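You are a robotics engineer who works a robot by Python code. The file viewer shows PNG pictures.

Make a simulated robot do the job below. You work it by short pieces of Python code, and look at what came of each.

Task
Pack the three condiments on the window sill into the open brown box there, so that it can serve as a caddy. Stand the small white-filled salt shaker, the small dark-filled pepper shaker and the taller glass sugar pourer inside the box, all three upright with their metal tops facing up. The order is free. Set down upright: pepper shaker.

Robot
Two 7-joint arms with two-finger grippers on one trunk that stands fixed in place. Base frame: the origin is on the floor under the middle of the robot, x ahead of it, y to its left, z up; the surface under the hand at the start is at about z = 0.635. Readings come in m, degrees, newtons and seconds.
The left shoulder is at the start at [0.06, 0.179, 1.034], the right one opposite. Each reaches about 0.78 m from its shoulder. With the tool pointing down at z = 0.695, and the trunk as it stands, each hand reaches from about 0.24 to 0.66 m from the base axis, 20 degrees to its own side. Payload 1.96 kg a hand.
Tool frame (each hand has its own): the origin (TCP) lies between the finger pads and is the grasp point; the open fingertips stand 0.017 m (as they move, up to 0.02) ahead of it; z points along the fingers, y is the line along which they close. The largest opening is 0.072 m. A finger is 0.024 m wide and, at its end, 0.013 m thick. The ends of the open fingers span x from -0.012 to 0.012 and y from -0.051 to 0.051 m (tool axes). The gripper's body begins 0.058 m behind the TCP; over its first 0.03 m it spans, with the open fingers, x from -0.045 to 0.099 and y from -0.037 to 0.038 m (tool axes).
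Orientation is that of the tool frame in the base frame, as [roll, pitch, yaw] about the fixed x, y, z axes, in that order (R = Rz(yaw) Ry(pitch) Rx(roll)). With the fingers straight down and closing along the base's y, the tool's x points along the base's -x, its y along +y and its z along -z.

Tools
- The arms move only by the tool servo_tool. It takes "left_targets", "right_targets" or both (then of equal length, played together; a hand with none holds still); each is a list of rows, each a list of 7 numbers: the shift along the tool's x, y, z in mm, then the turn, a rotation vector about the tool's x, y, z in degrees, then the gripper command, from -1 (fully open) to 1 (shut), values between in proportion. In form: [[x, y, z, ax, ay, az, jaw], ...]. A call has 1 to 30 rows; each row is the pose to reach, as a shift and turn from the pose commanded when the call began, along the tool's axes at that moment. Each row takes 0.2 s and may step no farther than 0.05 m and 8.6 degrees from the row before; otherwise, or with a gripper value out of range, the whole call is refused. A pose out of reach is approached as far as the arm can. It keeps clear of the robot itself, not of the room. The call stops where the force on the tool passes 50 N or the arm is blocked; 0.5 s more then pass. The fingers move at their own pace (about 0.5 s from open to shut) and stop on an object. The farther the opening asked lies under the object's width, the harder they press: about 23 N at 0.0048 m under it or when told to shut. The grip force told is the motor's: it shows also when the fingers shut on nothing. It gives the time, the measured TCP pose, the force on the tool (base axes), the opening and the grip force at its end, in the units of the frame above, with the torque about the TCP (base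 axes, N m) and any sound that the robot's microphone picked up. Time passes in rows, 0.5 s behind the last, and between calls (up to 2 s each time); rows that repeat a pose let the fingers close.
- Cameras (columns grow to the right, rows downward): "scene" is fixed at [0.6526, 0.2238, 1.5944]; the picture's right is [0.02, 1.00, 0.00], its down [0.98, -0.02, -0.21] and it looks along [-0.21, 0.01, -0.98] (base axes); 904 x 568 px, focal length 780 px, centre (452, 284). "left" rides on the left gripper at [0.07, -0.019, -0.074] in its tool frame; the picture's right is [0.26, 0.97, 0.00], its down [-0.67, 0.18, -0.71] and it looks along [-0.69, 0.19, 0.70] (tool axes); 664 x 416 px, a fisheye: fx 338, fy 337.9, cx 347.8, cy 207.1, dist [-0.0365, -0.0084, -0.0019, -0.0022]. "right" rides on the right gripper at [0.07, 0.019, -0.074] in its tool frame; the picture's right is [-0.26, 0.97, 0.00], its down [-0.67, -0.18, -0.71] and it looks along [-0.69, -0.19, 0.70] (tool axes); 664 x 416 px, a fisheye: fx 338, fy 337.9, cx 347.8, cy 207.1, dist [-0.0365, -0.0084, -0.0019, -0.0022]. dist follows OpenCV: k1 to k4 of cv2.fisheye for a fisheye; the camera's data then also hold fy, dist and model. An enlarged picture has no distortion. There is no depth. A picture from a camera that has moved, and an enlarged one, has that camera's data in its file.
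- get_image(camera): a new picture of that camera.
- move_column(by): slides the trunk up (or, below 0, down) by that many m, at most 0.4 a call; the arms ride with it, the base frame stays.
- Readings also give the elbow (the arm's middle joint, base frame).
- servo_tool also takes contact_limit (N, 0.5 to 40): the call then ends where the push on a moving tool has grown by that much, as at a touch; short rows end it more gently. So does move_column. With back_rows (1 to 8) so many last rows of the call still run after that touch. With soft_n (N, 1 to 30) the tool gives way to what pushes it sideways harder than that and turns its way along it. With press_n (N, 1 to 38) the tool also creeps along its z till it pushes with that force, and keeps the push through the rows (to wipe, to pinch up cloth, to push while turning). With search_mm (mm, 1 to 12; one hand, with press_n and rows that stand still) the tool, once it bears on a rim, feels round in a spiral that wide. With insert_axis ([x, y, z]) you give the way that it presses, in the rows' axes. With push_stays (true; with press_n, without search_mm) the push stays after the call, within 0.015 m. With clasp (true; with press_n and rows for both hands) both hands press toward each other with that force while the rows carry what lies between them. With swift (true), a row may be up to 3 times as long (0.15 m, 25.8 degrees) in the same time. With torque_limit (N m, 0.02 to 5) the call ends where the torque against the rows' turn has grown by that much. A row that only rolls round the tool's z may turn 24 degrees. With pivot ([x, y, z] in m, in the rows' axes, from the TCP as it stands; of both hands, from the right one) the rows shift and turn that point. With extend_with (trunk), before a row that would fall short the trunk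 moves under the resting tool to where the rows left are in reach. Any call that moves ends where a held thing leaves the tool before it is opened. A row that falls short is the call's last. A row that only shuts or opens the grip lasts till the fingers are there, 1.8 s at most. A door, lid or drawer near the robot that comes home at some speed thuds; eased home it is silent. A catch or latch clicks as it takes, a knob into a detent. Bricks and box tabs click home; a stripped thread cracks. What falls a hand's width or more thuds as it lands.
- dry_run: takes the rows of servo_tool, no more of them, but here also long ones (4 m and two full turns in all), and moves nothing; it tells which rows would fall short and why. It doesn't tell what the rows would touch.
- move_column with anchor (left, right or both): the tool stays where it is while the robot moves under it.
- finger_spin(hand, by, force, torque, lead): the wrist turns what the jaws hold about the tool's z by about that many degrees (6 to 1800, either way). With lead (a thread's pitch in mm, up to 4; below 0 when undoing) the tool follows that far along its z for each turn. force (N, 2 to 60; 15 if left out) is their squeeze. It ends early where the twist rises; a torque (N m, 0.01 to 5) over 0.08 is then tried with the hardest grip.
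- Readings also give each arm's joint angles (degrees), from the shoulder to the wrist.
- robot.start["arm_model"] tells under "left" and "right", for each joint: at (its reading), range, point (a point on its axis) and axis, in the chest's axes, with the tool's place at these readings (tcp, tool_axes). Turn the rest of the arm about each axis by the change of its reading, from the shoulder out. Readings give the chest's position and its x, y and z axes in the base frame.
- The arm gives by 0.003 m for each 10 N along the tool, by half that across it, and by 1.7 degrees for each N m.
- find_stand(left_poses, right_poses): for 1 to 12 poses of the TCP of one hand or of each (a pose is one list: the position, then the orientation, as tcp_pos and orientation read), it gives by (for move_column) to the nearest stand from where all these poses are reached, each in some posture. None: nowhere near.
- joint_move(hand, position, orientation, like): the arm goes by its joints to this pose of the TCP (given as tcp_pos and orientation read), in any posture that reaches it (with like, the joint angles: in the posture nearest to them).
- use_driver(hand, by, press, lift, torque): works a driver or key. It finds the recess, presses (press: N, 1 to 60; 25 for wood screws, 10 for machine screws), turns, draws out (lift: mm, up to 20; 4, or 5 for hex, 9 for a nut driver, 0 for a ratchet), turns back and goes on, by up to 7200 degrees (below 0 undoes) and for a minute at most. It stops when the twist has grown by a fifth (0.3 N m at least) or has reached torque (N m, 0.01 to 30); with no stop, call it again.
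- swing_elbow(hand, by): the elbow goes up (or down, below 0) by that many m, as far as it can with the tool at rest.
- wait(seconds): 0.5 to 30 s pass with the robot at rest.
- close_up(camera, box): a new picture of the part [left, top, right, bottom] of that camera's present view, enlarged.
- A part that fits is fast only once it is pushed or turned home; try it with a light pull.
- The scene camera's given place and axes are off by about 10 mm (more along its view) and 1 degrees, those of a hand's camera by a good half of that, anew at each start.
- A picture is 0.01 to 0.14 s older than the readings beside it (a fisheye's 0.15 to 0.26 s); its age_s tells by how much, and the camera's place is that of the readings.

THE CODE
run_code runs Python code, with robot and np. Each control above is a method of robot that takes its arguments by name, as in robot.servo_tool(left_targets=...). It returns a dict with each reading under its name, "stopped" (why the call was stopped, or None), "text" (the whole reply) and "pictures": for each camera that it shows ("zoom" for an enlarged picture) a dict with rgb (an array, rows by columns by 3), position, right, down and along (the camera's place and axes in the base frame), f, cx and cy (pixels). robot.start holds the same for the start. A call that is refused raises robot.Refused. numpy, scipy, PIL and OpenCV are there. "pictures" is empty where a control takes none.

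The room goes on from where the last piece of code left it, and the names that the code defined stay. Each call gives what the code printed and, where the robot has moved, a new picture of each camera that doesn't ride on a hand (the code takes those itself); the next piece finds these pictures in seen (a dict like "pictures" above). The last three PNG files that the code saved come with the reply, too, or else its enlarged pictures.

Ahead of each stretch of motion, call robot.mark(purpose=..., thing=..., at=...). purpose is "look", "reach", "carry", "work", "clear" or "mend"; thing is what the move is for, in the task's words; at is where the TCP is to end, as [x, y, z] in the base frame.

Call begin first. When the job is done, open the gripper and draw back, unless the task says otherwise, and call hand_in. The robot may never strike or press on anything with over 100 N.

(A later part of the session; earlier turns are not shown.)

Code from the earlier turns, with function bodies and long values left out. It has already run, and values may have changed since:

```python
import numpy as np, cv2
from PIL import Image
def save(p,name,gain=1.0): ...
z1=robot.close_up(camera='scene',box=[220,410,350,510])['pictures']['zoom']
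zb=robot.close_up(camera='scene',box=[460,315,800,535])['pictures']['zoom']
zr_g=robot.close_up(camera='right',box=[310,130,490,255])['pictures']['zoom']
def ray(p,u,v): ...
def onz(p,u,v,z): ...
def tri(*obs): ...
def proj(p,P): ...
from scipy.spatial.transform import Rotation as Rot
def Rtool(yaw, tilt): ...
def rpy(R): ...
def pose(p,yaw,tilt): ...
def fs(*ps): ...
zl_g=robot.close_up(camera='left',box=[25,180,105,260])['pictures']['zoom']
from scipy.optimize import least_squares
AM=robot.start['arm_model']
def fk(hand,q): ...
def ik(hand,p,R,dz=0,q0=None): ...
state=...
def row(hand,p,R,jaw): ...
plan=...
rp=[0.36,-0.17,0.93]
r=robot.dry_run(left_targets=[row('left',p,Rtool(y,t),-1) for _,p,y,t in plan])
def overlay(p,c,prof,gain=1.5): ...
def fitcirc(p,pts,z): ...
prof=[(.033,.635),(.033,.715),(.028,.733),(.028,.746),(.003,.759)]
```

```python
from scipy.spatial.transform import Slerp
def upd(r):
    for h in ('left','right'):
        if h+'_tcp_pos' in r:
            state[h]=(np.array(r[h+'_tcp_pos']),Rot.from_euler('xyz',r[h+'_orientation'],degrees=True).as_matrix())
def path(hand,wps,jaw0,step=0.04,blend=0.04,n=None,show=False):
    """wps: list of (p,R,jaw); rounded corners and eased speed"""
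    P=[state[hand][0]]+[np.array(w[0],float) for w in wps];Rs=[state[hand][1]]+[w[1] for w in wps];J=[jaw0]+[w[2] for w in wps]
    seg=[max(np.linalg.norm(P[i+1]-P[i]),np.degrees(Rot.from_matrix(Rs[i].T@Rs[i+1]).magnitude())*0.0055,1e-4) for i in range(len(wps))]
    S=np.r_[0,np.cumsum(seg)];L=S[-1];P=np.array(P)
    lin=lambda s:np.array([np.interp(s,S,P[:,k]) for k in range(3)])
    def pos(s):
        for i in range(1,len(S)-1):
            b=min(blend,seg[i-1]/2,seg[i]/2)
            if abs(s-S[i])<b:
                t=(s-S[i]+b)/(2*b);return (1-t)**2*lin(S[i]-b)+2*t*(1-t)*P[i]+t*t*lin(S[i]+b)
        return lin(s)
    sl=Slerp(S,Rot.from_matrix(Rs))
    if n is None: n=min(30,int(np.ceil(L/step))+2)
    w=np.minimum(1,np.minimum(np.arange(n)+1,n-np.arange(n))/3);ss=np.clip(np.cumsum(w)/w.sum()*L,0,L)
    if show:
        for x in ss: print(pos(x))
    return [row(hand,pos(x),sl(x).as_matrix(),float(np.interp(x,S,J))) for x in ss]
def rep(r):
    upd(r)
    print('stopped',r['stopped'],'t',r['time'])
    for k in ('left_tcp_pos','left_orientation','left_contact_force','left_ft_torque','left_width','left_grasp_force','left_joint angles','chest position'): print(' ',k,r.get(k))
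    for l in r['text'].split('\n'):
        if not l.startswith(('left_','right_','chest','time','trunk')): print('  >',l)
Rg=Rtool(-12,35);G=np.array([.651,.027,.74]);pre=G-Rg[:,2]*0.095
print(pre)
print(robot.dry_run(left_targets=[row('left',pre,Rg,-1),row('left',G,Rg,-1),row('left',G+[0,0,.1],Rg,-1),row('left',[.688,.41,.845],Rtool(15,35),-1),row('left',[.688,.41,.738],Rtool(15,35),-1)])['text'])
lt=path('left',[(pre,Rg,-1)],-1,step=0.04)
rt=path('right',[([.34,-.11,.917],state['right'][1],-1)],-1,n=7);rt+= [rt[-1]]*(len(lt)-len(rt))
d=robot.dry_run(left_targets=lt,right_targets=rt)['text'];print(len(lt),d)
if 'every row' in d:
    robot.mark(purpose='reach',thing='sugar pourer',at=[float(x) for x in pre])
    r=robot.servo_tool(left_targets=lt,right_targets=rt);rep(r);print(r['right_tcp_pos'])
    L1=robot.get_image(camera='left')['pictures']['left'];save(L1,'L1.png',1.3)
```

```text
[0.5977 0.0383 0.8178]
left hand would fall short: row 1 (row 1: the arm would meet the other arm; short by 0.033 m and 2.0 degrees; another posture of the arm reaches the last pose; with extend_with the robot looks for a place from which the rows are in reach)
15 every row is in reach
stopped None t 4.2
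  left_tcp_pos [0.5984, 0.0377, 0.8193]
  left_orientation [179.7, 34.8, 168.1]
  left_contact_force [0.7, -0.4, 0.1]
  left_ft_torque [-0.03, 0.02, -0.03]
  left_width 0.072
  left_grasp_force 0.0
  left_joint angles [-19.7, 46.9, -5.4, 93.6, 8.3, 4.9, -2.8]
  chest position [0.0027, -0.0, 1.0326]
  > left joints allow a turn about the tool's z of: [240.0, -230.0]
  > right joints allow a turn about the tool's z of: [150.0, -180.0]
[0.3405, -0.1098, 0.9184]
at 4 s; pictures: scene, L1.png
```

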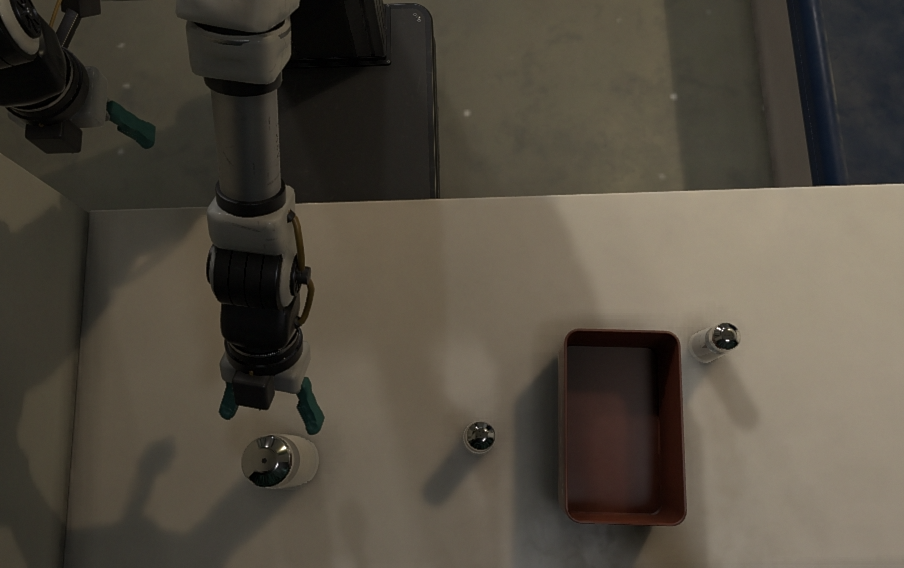

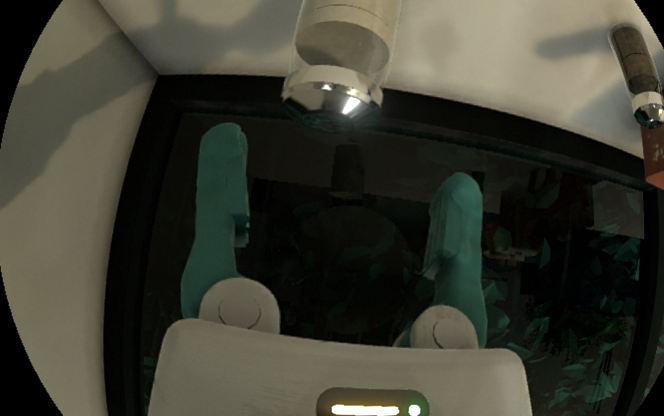

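```python
za=robot.close_up(camera='left',box=[255,0,415,150])['pictures']['zoom']
zf=robot.close_up(camera='left',box=[180,40,500,300])['pictures']['zoom']
zs=robot.close_up(camera='scene',box=[190,370,370,500])['pictures']['zoom']
p0,Rm=state['left']
def marks(p,gain=1.8,w=.036):
    p0,Rm=state['left']
    im=np.clip(p['rgb'].astype(float)*gain,0,255).astype(np.uint8).copy()
    for y in (-w,w):
        for x in (-.012,0,.012):
            for z in (-.017,0,.017):
                u,v=proj(p,p0+Rm@[x,y,z]);cv2.circle(im,(int(round(u)),int(round(v))),2,(255,0,0),-1)
    for y in (-w-.015,w+.015):
        u,v=proj(p,p0+Rm@[0,y,.017]);cv2.circle(im,(int(round(u)),int(round(v))),2,(255,255,0),-1)
    return im
save(za,'za.png',1.8);Image.fromarray(marks(zf,2.2)).save('zf.png');Image.fromarray(marks(zs)).save('zs.png')
```

```text
at 4 s; pictures: za.png, zf.png, zs.png
```

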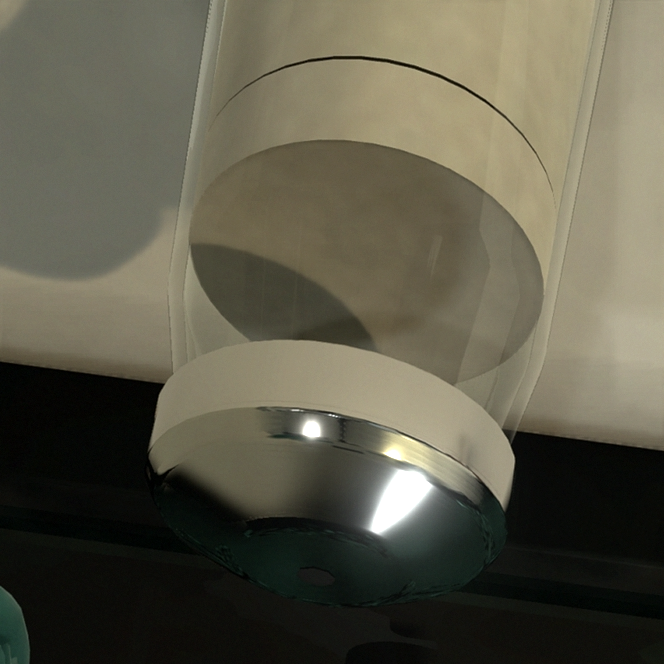

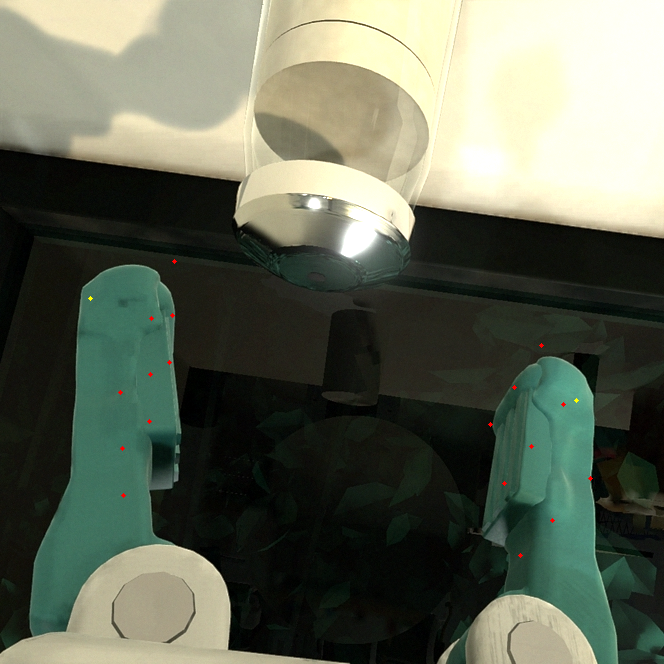

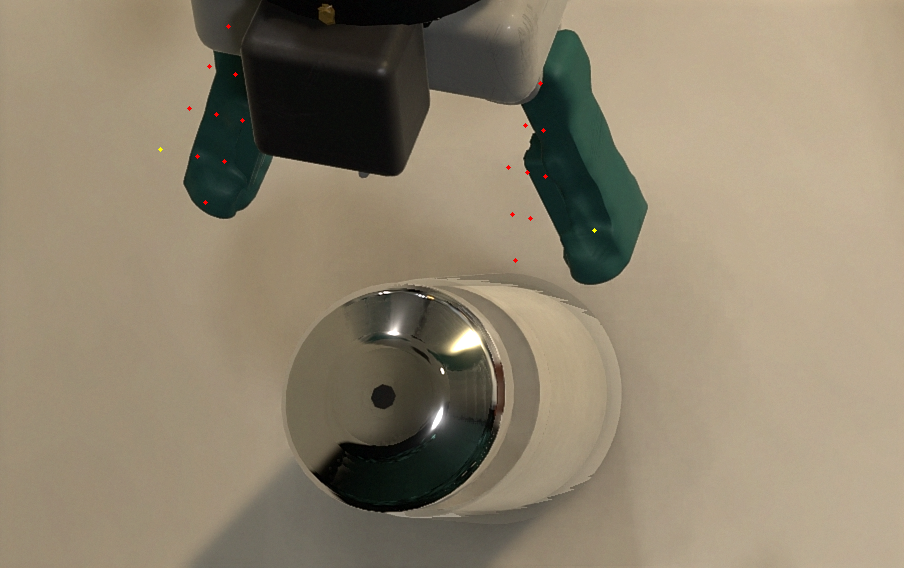

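```python
print('top',tri((za,316,576),(zl_g,221,488)),tri((za,316,576),(zr_g,338,493)),tri((za,316,576),(zs,383,397)))
capb=[(160,392),(185,364),(230,345),(290,339),(350,345),(410,365),(465,396),(500,430),(514,455)]
for z in (.738,.742,.746,.75): print(z,fitcirc(za,capb,z))
sug=[(189,242),(210,190),(270,150),(340,139),(420,154),(490,196),(535,255),(543,300),(520,350),(470,380),(205,292),(240,333)]
for z in (.70,.705,.71,.715): print(z,fitcirc(za,sug,z))
for z in (.76,.765,.77): print(z,onz(za,316,576,z))
# finger symmetric features: pivot discs, tips
def intool(p,u,v,x):
    o,d=ray(p,u,v);p0,Rm=state['left'];o=Rm.T@(o-p0);d=Rm.T@d
    return o+d*(x-o[0])/d[0]
for x in (0.01,.015): print(intool(L1,240,311,x),intool(L1,447,335,x))
print(intool(zf,172,487,.011),intool(zf,505,545,.011),intool(zf,160,285,.0),intool(zf,535,365,.0))
```

```text
top (array([0.6678, 0.0187, 0.7602]), [0.0033, 0.0033]) (array([0.6282, 0.0212, 0.7804]), [0.0024, 0.0024]) (array([0.6543, 0.025 , 0.7686]), [0.0047, 0.0047])
0.738 (array([0.6758, 0.0177, 0.0302]), np.float64(0.00031150224338889754))
0.742 (array([0.6687, 0.0186, 0.029 ]), np.float64(0.00029917772313555607))
0.746 (array([0.6616, 0.0194, 0.0279]), np.float64(0.0002868532028923454))
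0.75 (array([0.6544, 0.0203, 0.0267]), np.float64(0.0002745286826586202))
0.7 (array([0.683 , 0.0174, 0.0322]), np.float64(0.00048243163634661274))
0.705 (array([0.6763, 0.0182, 0.031 ]), np.float64(0.00046509045712768773))
0.71 (array([0.6695, 0.0189, 0.0299]), np.float64(0.0004477492778516591))
0.715 (array([0.6628, 0.0197, 0.0287]), np.float64(0.00043040809860452403))
0.76 [0.6765 0.0178 0.76  ]
0.765 [0.665  0.0192 0.765 ]
0.77 [0.6536 0.0205 0.77  ]
[ 0.01   -0.0246 -0.0456] [ 0.01    0.0203 -0.0459]
[ 0.015  -0.0242 -0.0479] [ 0.015   0.0171 -0.0482]
[ 0.011  -0.0262 -0.0305] [ 0.011   0.0187 -0.0315] [ 0.     -0.0402  0.0258] [0.     0.0435 0.0266]
at 4 s; pictures: none, as the robot has not moved
```

```python
G=np.array([.650,.0215,.741])
robot.mark(purpose='reach',thing='sugar pourer',at=[float(x) for x in G])
lt=path('left',[(G-Rg[:,2]*0.06,Rg,-1),(G,Rg,-1)],-1,step=0.022)
r=robot.servo_tool(left_targets=lt);rep(r)
L2=robot.get_image(camera='left')['pictures']['left'];save(L2,'L2.png',1.5)
zs=robot.close_up(camera='scene',box=[190,390,370,520])['pictures']['zoom'];save(zs,'zs.png',1.8)
R2=robot.get_image(camera='right')['pictures']['right']
u,v=proj(R2,G);print(u,v)
zr=robot.close_up(camera='right',box=[int(u-70),int(v-70),int(u+70),int(v+70)])['pictures']['zoom'];save(zr,'zr.png',1.6)
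```

```text
stopped None t 6.0
  left_tcp_pos [0.6496, 0.0197, 0.738]
  left_orientation [-179.9, 35.0, 167.7]
  left_contact_force [-0.2, -0.3, 0.0]
  left_ft_torque [0.04, 0.01, -0.03]
  left_width 0.072
  left_grasp_force 0.1
  left_joint angles [-18.6, 68.4, -4.8, 68.9, 8.5, 7.7, -2.1]
  chest position [0.0029, -0.0002, 1.0326]
  > left joints allow a turn about the tool's z of: [230.0, -220.0]
502.12354892676376 250.68979509941033
at 6 s; pictures: scene, L2.png, zs.png, zr.png
```

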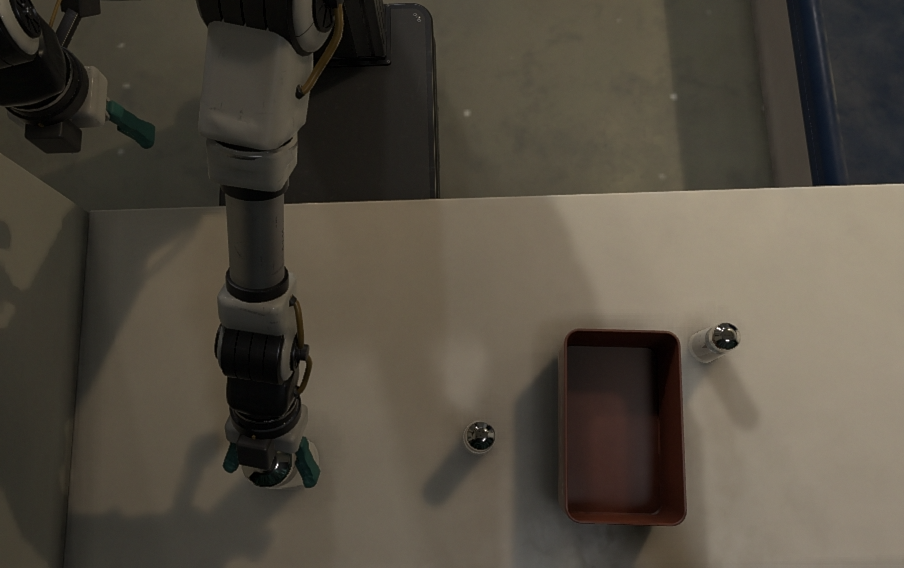

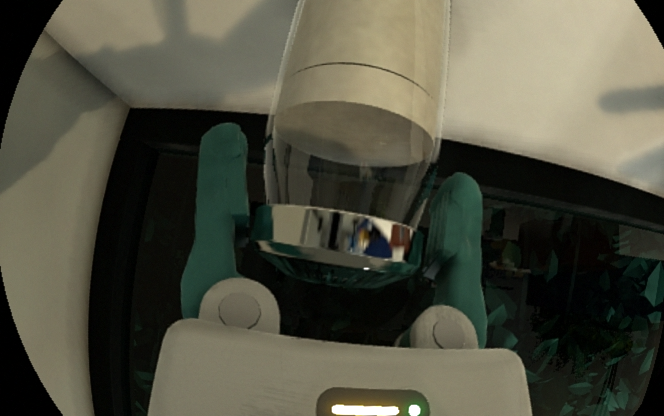

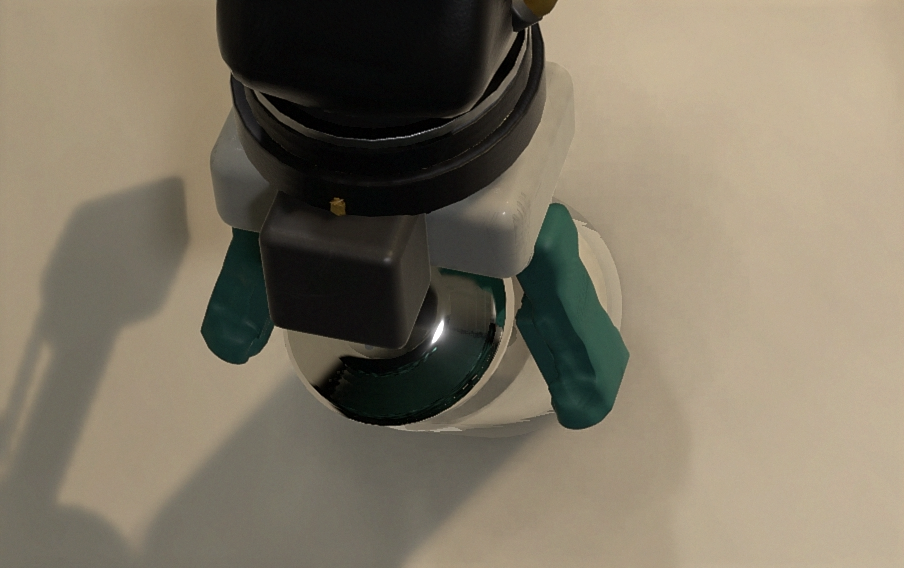

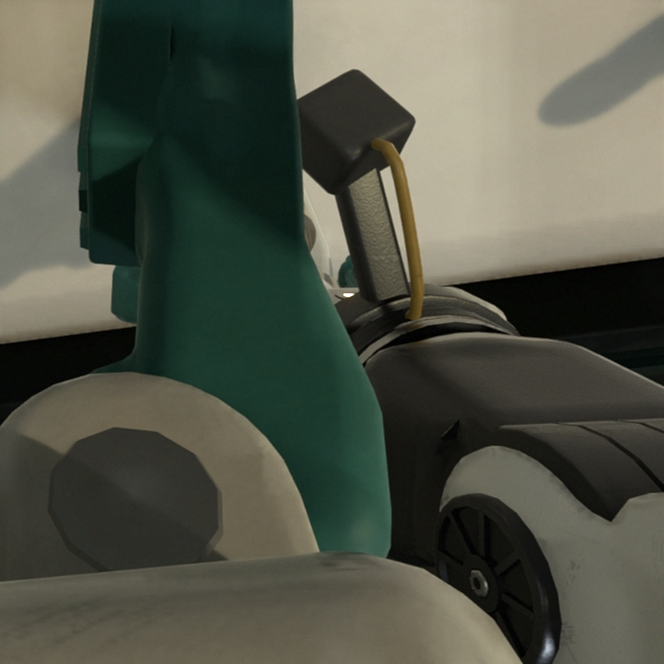

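```python
zc=robot.close_up(camera='left',box=[225,50,465,300])['pictures']['zoom'];save(zc,'zc.png',1.8)
print(state['left'][0])
sg=[(273,130),(290,110),(325,101),(365,103),(405,118),(434,147),(410,163),(370,166),(330,161),(295,148)]
for z in (.712,.716,.72,.724): print(z,fitcirc(L2,sg,z),fitcirc(za,sug,z))
```

```text
[0.6496 0.0197 0.738 ]
0.712 (array([0.6711, 0.0173, 0.0313]), np.float64(0.0015947791860352958)) (array([0.6669, 0.0193, 0.0294]), np.float64(0.0004408128061219041))
0.716 (array([0.6609, 0.0178, 0.0287]), np.float64(0.0014624323654186602)) (array([0.6615, 0.0199, 0.0285]), np.float64(0.00042693986271888015))
0.72 (array([0.6508, 0.0182, 0.0261]), np.float64(0.001330085545010535)) (array([0.6561, 0.0205, 0.0276]), np.float64(0.0004130669193092851))
0.724 (array([0.6406, 0.0187, 0.0235]), np.float64(0.0011977387244670422)) (array([0.6507, 0.0211, 0.0266]), np.float64(0.0003991939759408446))
at 6 s; pictures: zc.png
```

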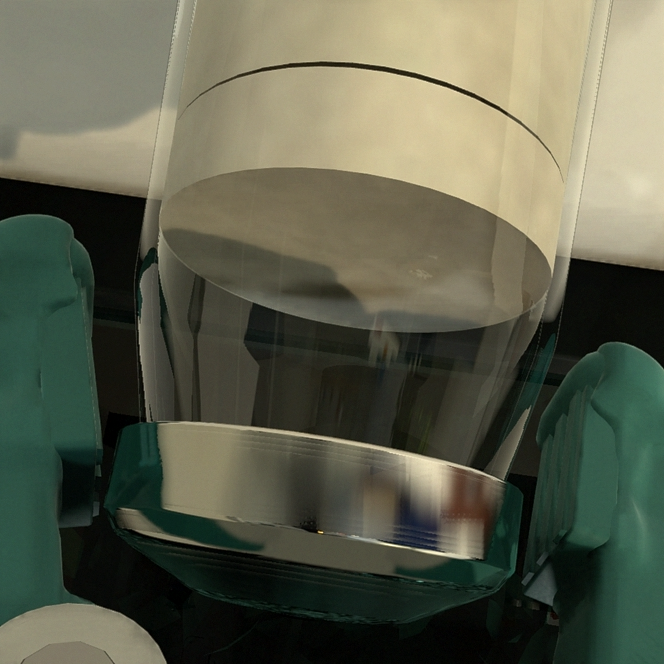

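```python
robot.mark(purpose='reach',thing='sugar pourer',at=[.650,.021,.738])
r=robot.servo_tool(left_targets=[[0,1.2,0,0,0,0,-0.7],[0,1.2,0,0,0,0,1]]);rep(r)
zc2=robot.close_up(camera='left',box=[225,50,465,300])['pictures']['zoom'];save(zc2,'zc.png',1.8)
zs=robot.close_up(camera='scene',box=[190,390,370,520])['pictures']['zoom'];save(zs,'zs.png',1.8)
for nm,uv in dict(near_r=(310,41),near_l=(545,46),left_n=(577,80),left_f=(591,505),far_l=(555,539),far_r=(325,532),right_f=(291,495),right_n=(289,75)).items(): print(nm,onz(zb,*uv,.714))
```

```text
stopped None t 7.3
  left_tcp_pos [0.6513, 0.023, 0.7415]
  left_orientation [-180.0, 35.0, 167.8]
  left_contact_force [-0.1, 0.3, 2.4]
  left_ft_torque [0.17, -0.05, 0.01]
  left_width 0.0657
  left_grasp_force 22.9
  left_joint angles [-18.5, 68.3, -4.9, 69.0, 8.4, 7.9, -2.2]
  chest position [0.0026, -0.0002, 1.0326]
  > left joints allow a turn about the tool's z of: [230.0, -220.0]
near_r [0.5186 0.3674 0.714 ]
near_l [0.5234 0.4709 0.714 ]
left_n [0.5388 0.4837 0.714 ]
left_f [0.7185 0.474  0.714 ]
far_l [0.7318 0.4577 0.714 ]
far_r [0.7266 0.3615 0.714 ]
right_f [0.7113 0.3481 0.714 ]
right_n [0.5335 0.3573 0.714 ]
at 7 s; pictures: scene, zc.png, zs.png
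```

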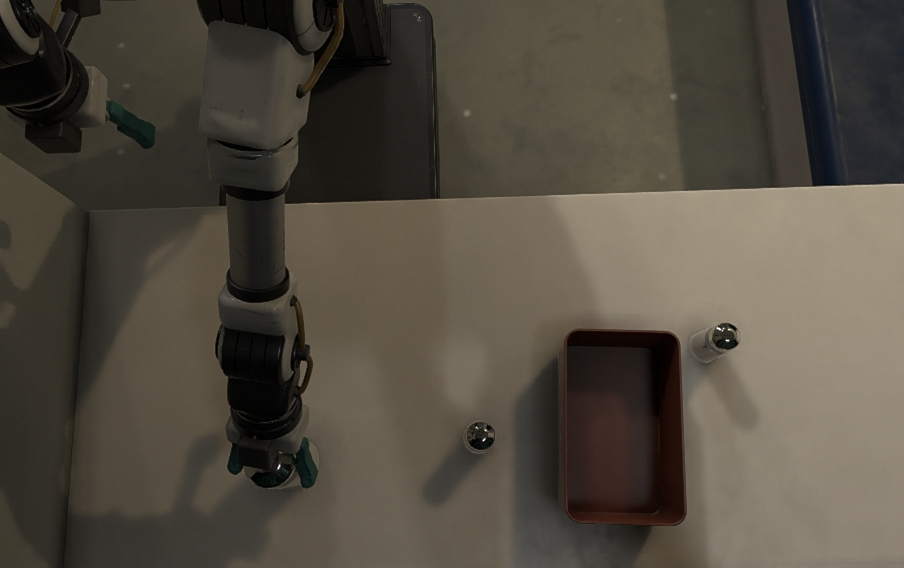

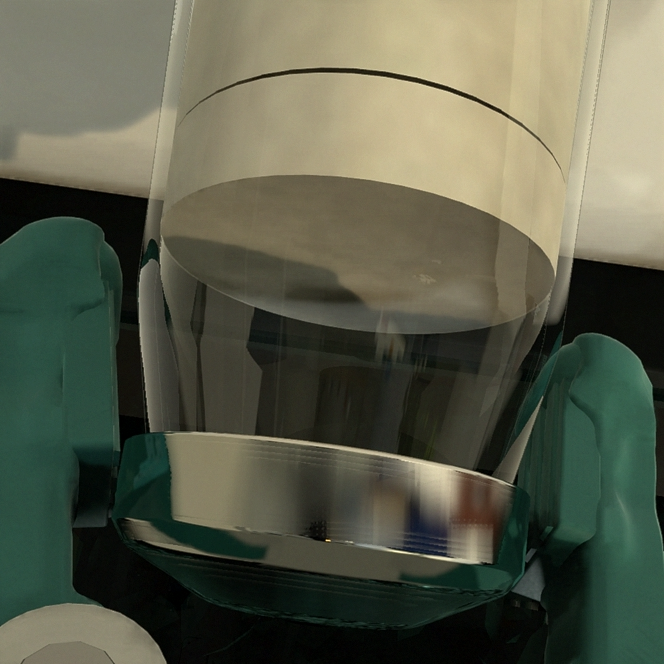

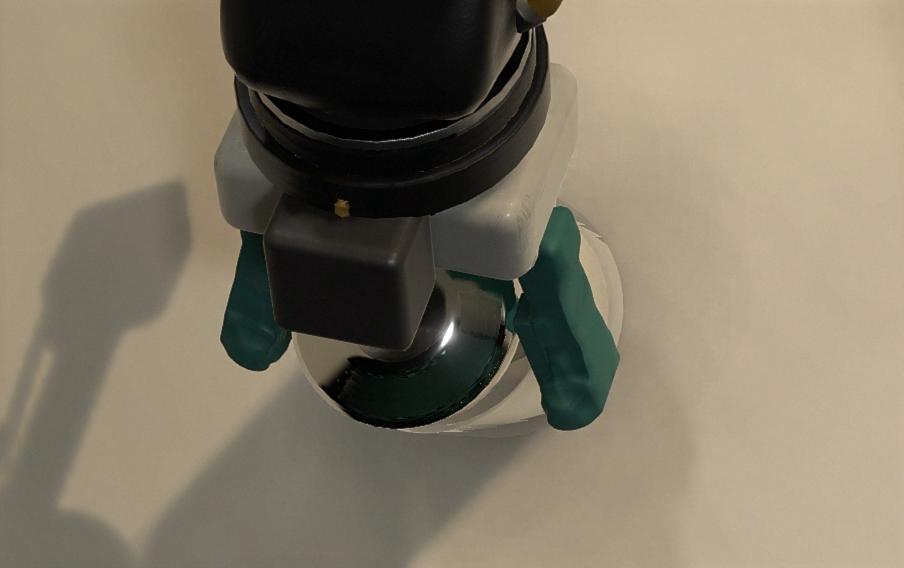

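```python
a=robot.close_up(camera='left',box=[205,160,315,270])['pictures']['zoom']
b=robot.close_up(camera='left',box=[375,180,485,290])['pictures']['zoom']
g=lambda p:(255*(p['rgb']/255.)**0.5).astype(np.uint8)
Image.fromarray(np.hstack([g(a),g(b)])).save('c.png')
R2=robot.get_image(camera='right')['pictures']['right'];save(R2,'R2.png',1.5)
```

```text
at 7 s; pictures: c.png, R2.png
```

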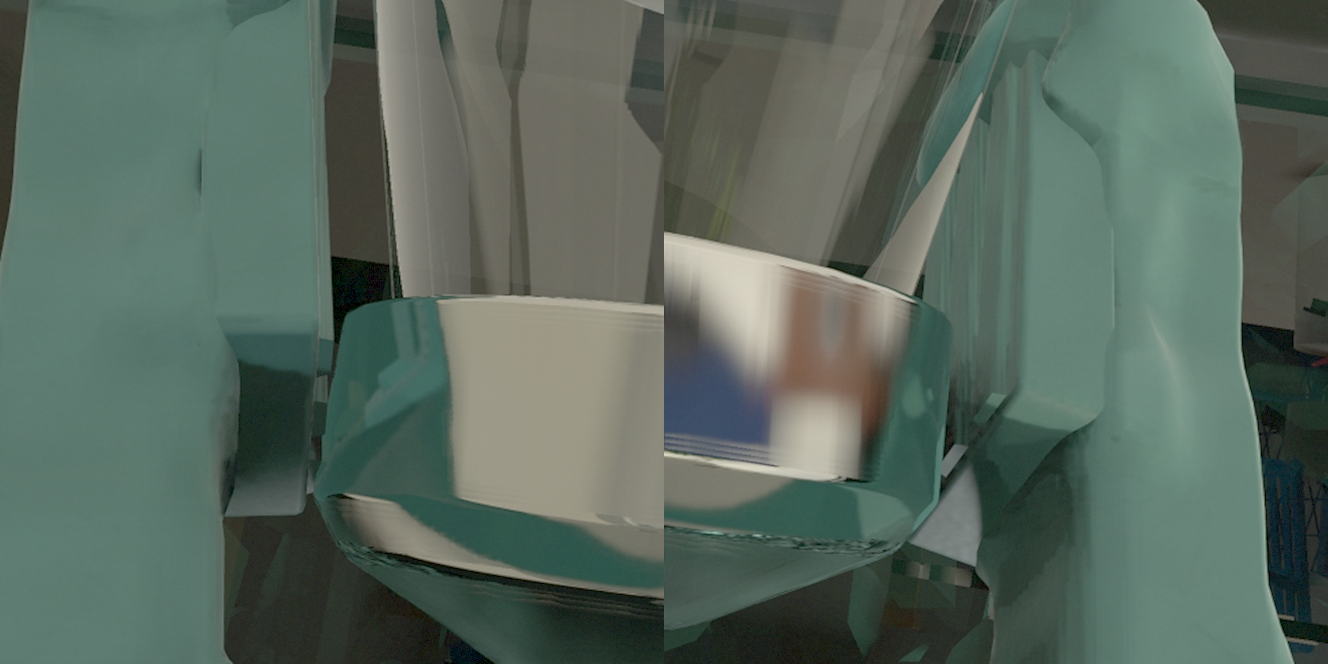

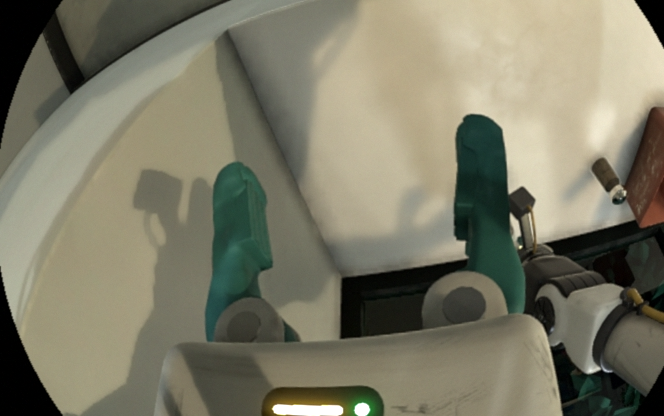

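```python
Gs=state['left'][0].copy();Rg=state['left'][1].copy()
robot.mark(purpose='carry',thing='sugar pourer',at=[float(x) for x in Gs+[0,0,.018]])
r=robot.servo_tool(left_targets=[row('left',Gs+[0,0,h],Rg,1) for h in (.002,.006,.012,.018)]);rep(r)
zc3=robot.close_up(camera='left',box=[225,50,465,300])['pictures']['zoom']
Image.fromarray(np.hstack([g(zc2),g(zc3)])).save('c.png')
zs=robot.close_up(camera='scene',box=[190,390,370,520])['pictures']['zoom'];save(zs,'zs.png',1.8)
```

```text
stopped None t 8.5
  left_tcp_pos [0.6497, 0.0219, 0.7563]
  left_orientation [-179.5, 34.8, 168.0]
  left_contact_force [-0.3, -0.1, -3.8]
  left_ft_torque [0.0, -0.02, -0.02]
  left_width 0.0657
  left_grasp_force 23.3
  left_joint angles [-18.1, 65.3, -4.4, 71.2, 8.3, 8.7, -2.4]
  chest position [0.0025, 0.0001, 1.0336]
  > left joints allow a turn about the tool's z of: [230.0, -220.0]
at 8 s; pictures: scene, c.png, zs.png
```

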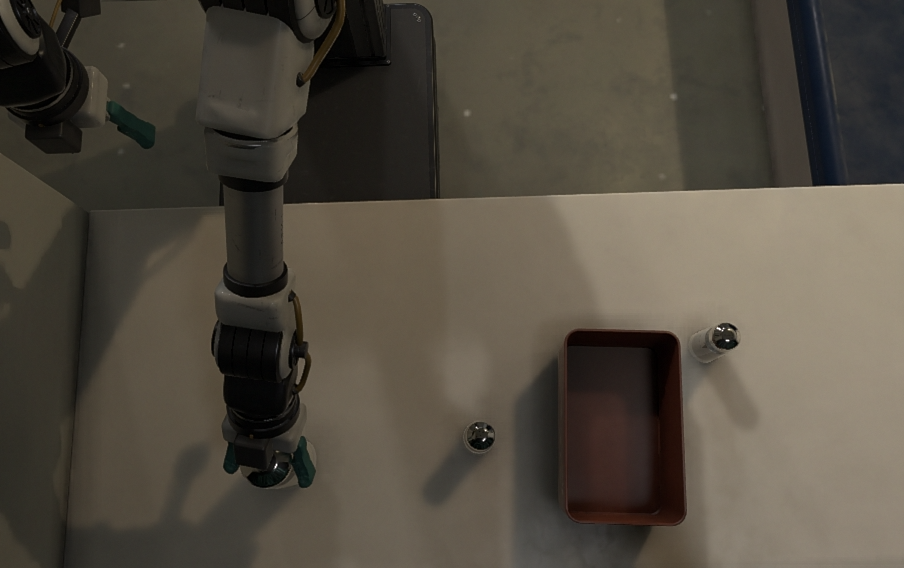

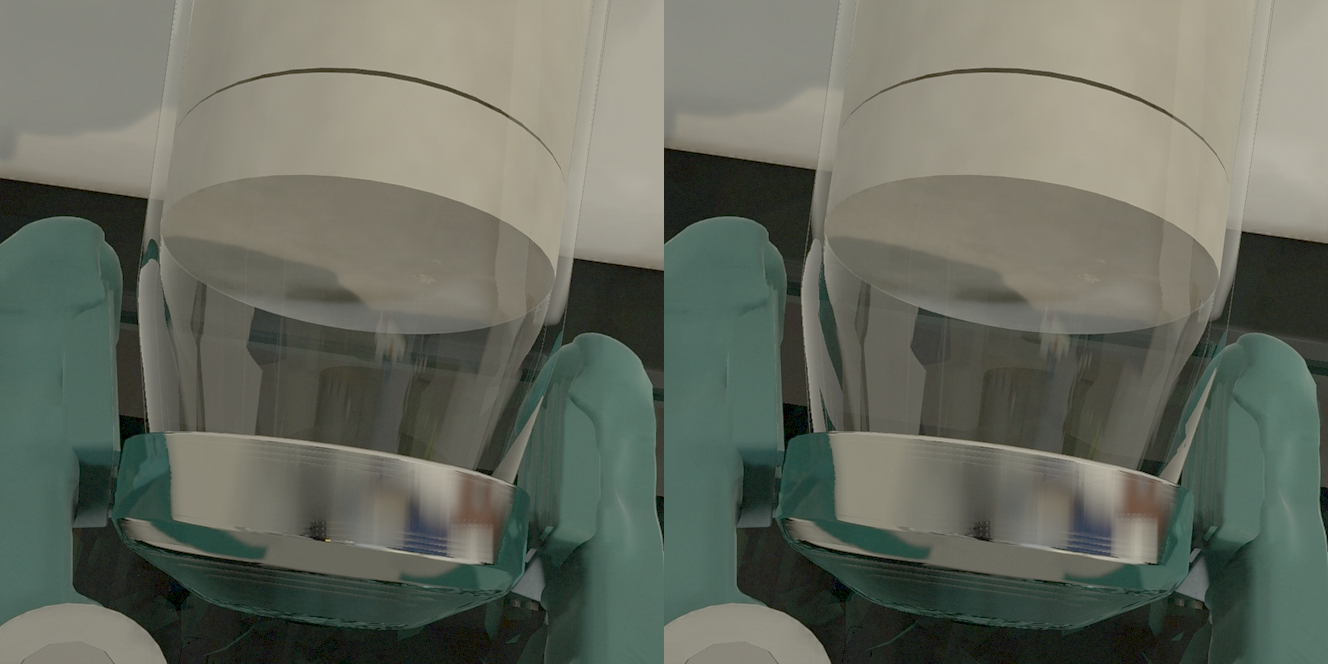

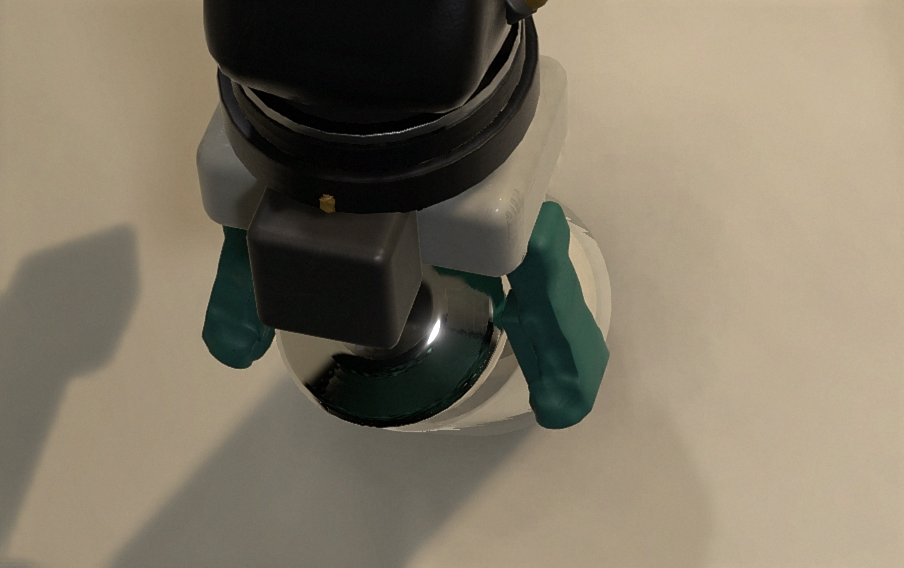

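```python
Rp=Rtool(12,35);H=np.array([.678,.406,.846])
lt=path('left',[([.648,.035,.852],Rtool(-11,35),1),(H,Rp,1)],1,step=0.028,blend=0.06)
d=robot.dry_run(left_targets=lt+[row('left',[.682,.406,.74],Rp,1)])['text'];print(len(lt),d)
if 'every row' in d:
    robot.mark(purpose='carry',thing='sugar pourer',at=[float(x) for x in H])
    r=robot.servo_tool(left_targets=lt);rep(r)
    L3=robot.get_image(camera='left')['pictures']['left'];save(L3,'L3.png',1.5)
    zs=robot.close_up(camera='scene',box=[520,390,760,545])['pictures']['zoom'];Image.fromarray(marks(zs,2.0)).save('zs.png')
    zr=robot.close_up(camera='right',box=[590,110,664,250])['pictures']['zoom'];save(zr,'zr.png',1.6)
```

```text
19 every row is in reach
stopped None t 13.3
  left_tcp_pos [0.6781, 0.4072, 0.8487]
  left_orientation [-179.6, 35.6, -167.9]
  left_contact_force [-0.1, -0.3, -5.2]
  left_ft_torque [0.01, 0.01, 0.0]
  left_width 0.0657
  left_grasp_force 22.9
  left_joint angles [23.0, 63.7, 2.2, 54.7, 9.9, 26.6, -18.1]
  chest position [0.0035, 0.0009, 1.0332]
  > left joints allow a turn about the tool's z of: [180.0, -210.0]
at 13 s; pictures: scene, L3.png, zs.png, zr.png
```

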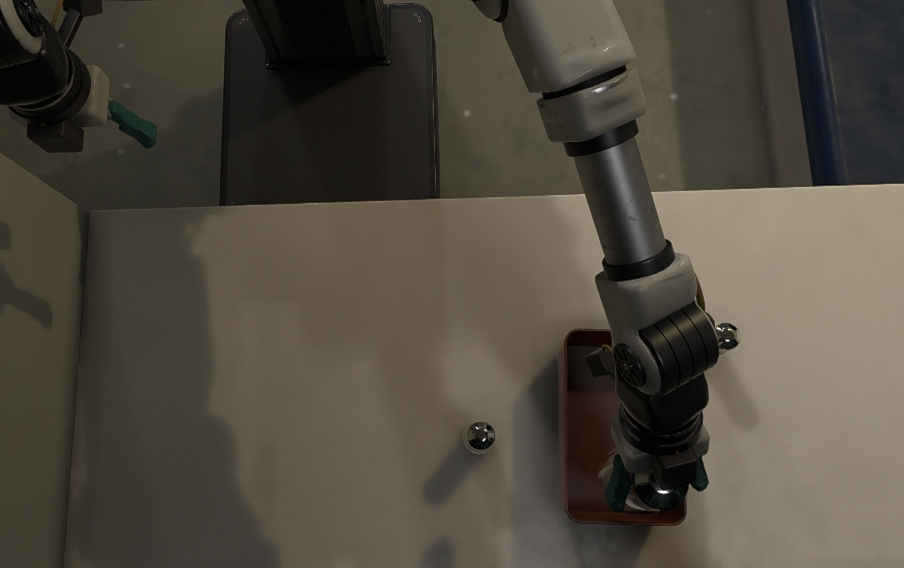

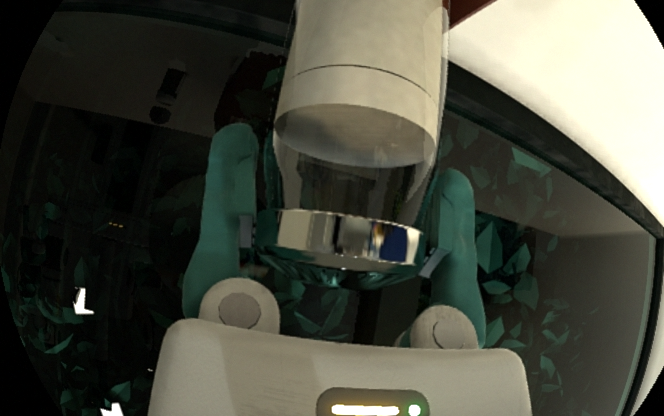

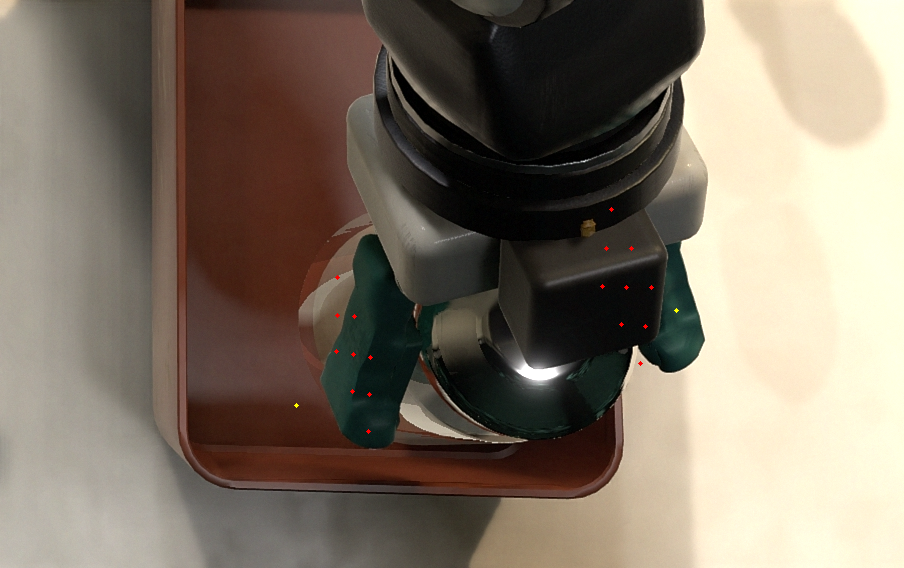

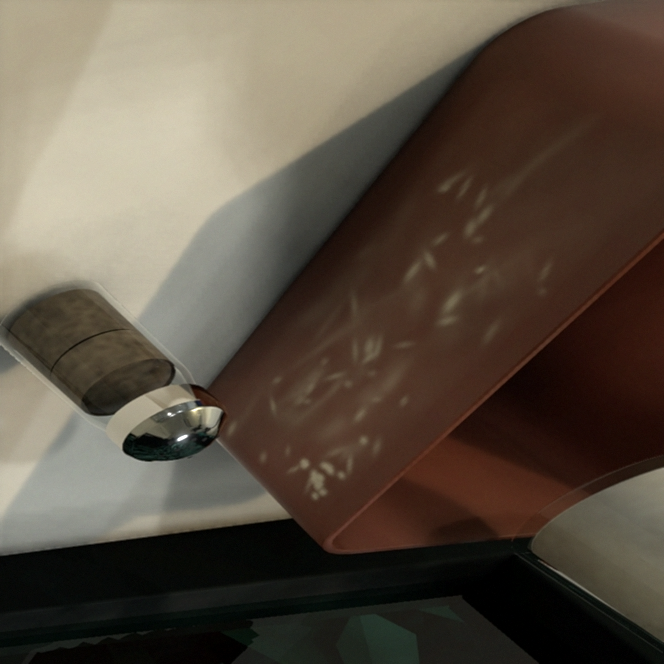

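```python
print('base',fitcirc(zs,[(365,214),(335,234),(312,268),(299,320),(306,355),(321,381),(430,446)],.743))
print('cap',fitcirc(zs,[(422,335),(432,378),(470,422),(530,441),(590,428),(630,380),(638,345)],.865))
print('far inner rim',onz(zs,400,488,.714),'far inner floor',onz(zs,400,446,.639),'right inner',onz(zs,188,330,.714),'left inner',onz(zs,615,420,.714),'left floor',onz(zs,516,440,.639))
```

```text
base (array([0.6819, 0.4128, 0.0341]), np.float64(0.0007962363478782805))
cap (array([0.6801, 0.4128, 0.0269]), np.float64(0.0004035340270577628))
far inner rim [0.73   0.4101 0.714 ] far inner floor [0.7237 0.4269 0.639 ] right inner [0.6832 0.35   0.714 ] left inner [0.7123 0.4753 0.714 ] left floor [0.7228 0.4643 0.639 ]
at 13 s; pictures: none, as the robot has not moved
```

```python
robot.mark(purpose='carry',thing='sugar pourer',at=[.679,.407,.744])
r=robot.servo_tool(left_targets=path('left',[([.679,.407,.759],Rp,1)],1,step=0.02));rep(r)
p=state['left'][0].copy()
r=robot.servo_tool(left_targets=[row('left',[p[0],p[1],z],state['left'][1],1) for z in np.arange(p[2]-.002,.734,-.002)],contact_limit=3.5);rep(r)
zs=robot.close_up(camera='scene',box=[520,390,760,545])['pictures']['zoom'];save(zs,'zs.png',2)
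zc4=robot.close_up(camera='left',box=[225,50,465,300])['pictures']['zoom']
Image.fromarray(np.hstack([g(zc2),g(zc4)])).save('c.png')
```

```text
stopped None t 15.1
  left_tcp_pos [0.6791, 0.4065, 0.7599]
  left_orientation [179.6, 34.9, -168.2]
  left_contact_force [0.1, 0.1, -3.9]
  left_ft_torque [0.0, -0.06, 0.0]
  left_width 0.0657
  left_grasp_force 23.0
  left_joint angles [23.0, 76.8, 2.7, 47.0, 9.6, 21.8, -19.1]
  chest position [0.0035, 0.001, 1.0332]
  > left joints allow a turn about the tool's z of: [180.0, -210.0]
stopped stopped in row 9 (left hand): the force on the tool changed by as much as was asked; the commanded pose now lies on the row's line, as far along as the tool got t 17.5
  left_tcp_pos [0.6765, 0.4056, 0.7442]
  left_orientation [179.6, 34.9, -168.2]
  left_contact_force [-0.2, -0.3, -4.1]
  left_ft_torque [0.04, 0.01, 0.0]
  left_width 0.0657
  left_grasp_force 23.2
  left_joint angles [22.9, 79.5, 2.7, 45.0, 9.6, 21.1, -19.2]
  chest position [0.0035, 0.001, 1.0331]
  > left joints allow a turn about the tool's z of: [180.0, -210.0]
  > stopped in row 9 (left hand): the force on the tool changed by as much as was asked; the commanded pose now lies on the row's line, as far along as the tool got
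at 17 s; pictures: scene, zs.png, c.png
```

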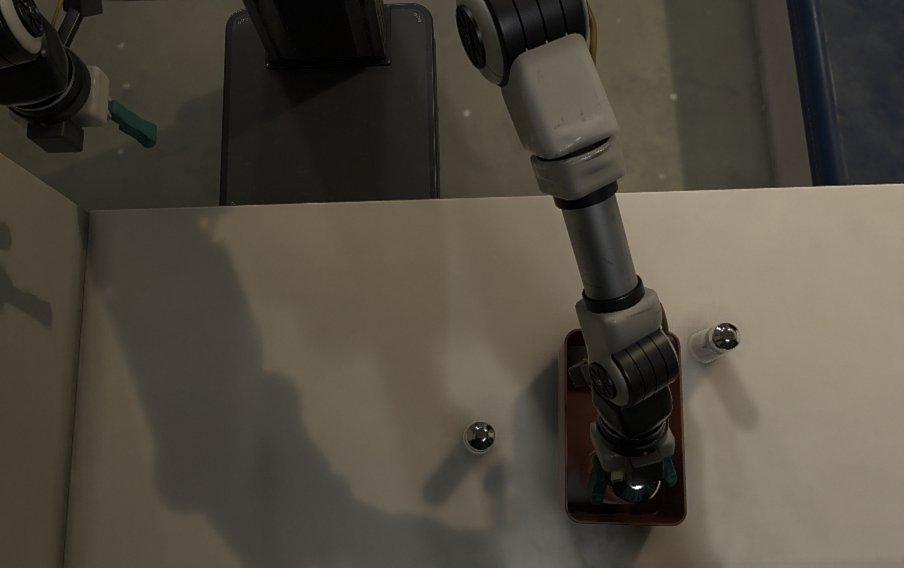

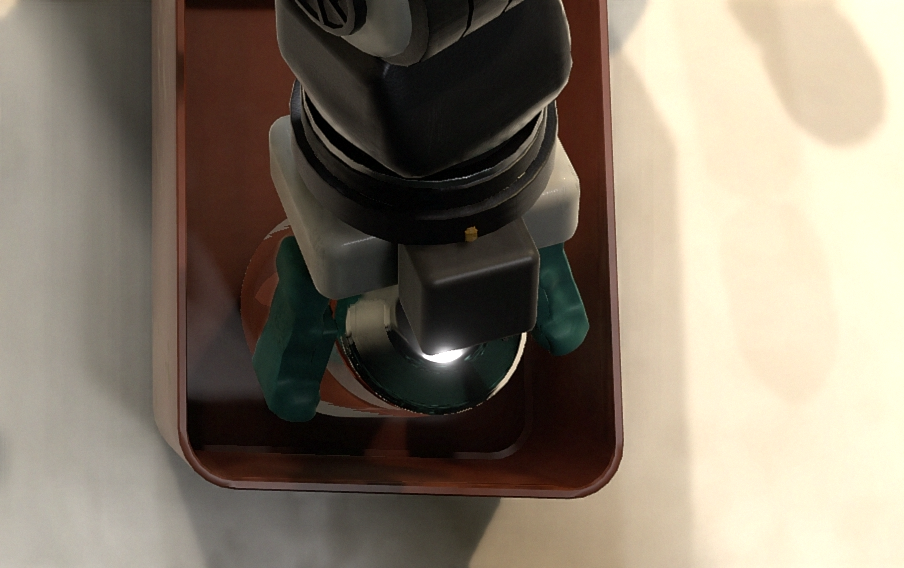

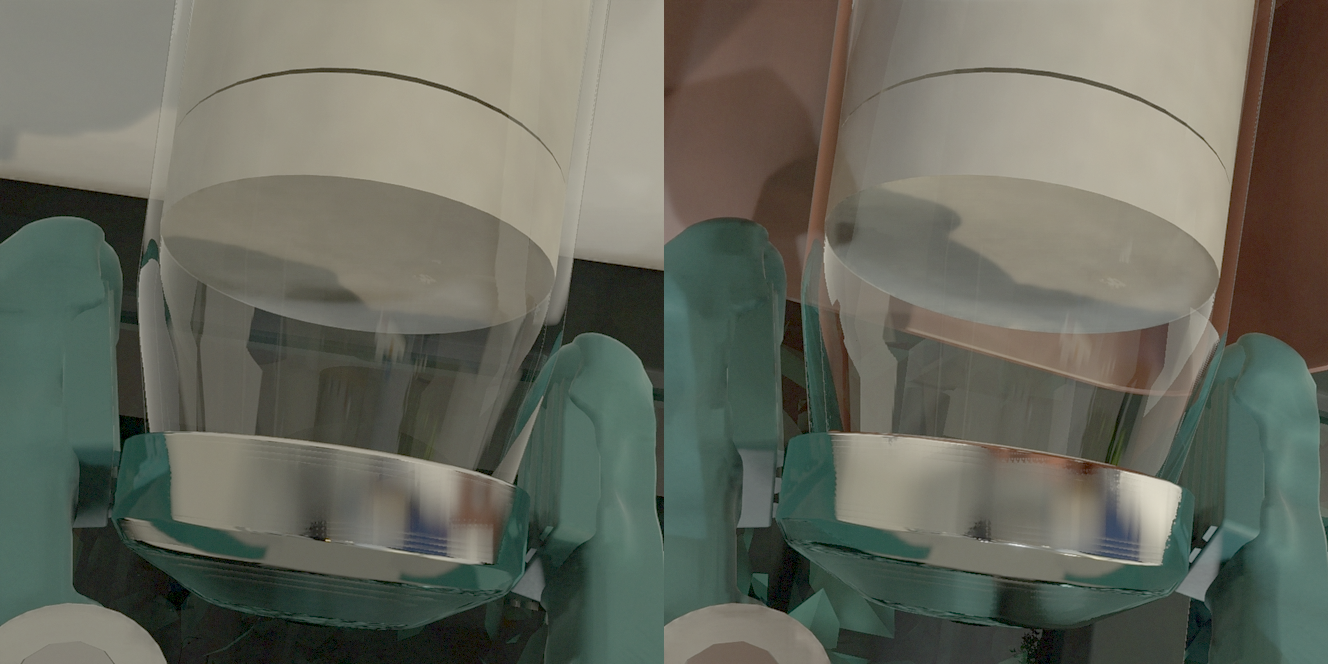

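```python
p,Rc=state['left'];p=p.copy()
robot.mark(purpose='clear',thing='sugar pourer',at=[float(x) for x in p-[0,0,.0015]])
r=robot.servo_tool(left_targets=[row('left',p-[0,0,.0015],Rc,1),row('left',p-[0,0,.0015],Rc,-1)]);rep(r)
if r['left_width']>0.07:
    Rq=Rtool(5,17);Gp=np.array([.633,.248,.696]);pre=Gp-Rq[:,2]*0.075
    p=state['left'][0].copy()
    lt=path('left',[(p-Rc[:,2]*0.085+[0,0,.008],Rc,-1),(pre+[-.004,.02,.03],Rq,-1),(pre,Rq,-1)],-1,step=0.028,blend=0.03,show=True)
    d=robot.dry_run(left_targets=lt+[row('left',Gp,Rq,-1),row('left',Gp+[0,0,.105],Rq,-1),row('left',[.609,.411,.80],Rtool(8,17),-1),row('left',[.609,.411,.695],Rtool(8,17),-1)])['text'];print(len(lt),d)
    if 'every row' in d:
        robot.mark(purpose='reach',thing='pepper shaker',at=[float(x) for x in pre])
        r=robot.servo_tool(left_targets=lt);rep(r)
        L4=robot.get_image(camera='left')['pictures']['left'];save(L4,'L4.png',1.3)
        za=robot.close_up(camera='left',box=[255,0,425,170])['pictures']['zoom'];save(za,'za.png',1.5)
        zs=robot.close_up(camera='scene',box=[400,370,570,480])['pictures']['zoom'];Image.fromarray(marks(zs)).save('zs.png')
```

```text
stopped None t 18.3
  left_tcp_pos [0.6769, 0.4064, 0.744]
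  left_orientation [179.6, 34.9, -168.2]
  left_contact_force [0.5, 0.6, 0.5]
  left_ft_torque [-0.04, -0.01, 0.02]
  left_width 0.072
  left_grasp_force 0.1
  left_joint angles [22.8, 80.0, 2.6, 44.4, 9.6, 21.3, -19.1]
  chest position [0.0031, 0.0008, 1.0332]
  > left joints allow a turn about the tool's z of: [180.0, -210.0]
[0.6724 0.4054 0.7514]
[0.6633 0.4034 0.7662]
[0.6498 0.4004 0.7884]
[0.6371 0.3954 0.8081]
[0.6281 0.3812 0.8169]
[0.6229 0.3578 0.8147]
[0.6185 0.3325 0.81  ]
[0.6142 0.3071 0.8053]
[0.6098 0.2817 0.8006]
[0.6085 0.2609 0.7888]
[0.6102 0.2509 0.7749]
[0.6112 0.2461 0.7677]
12 every row is in reach
stopped None t 21.8
  left_tcp_pos [0.6135, 0.2454, 0.7668]
  left_orientation [179.8, 17.0, -175.0]
  left_contact_force [1.4, -0.1, 0.0]
  left_ft_torque [0.03, -0.03, 0.0]
  left_width 0.072
  left_grasp_force 0.1
  left_joint angles [4.8, 59.9, -3.5, 74.1, 6.6, 29.2, -6.3]
  chest position [0.0008, 0.0004, 1.0319]
  > left joints allow a turn about the tool's z of: [200.0, -210.0]
at 22 s; pictures: scene, L4.png, za.png, zs.png
```

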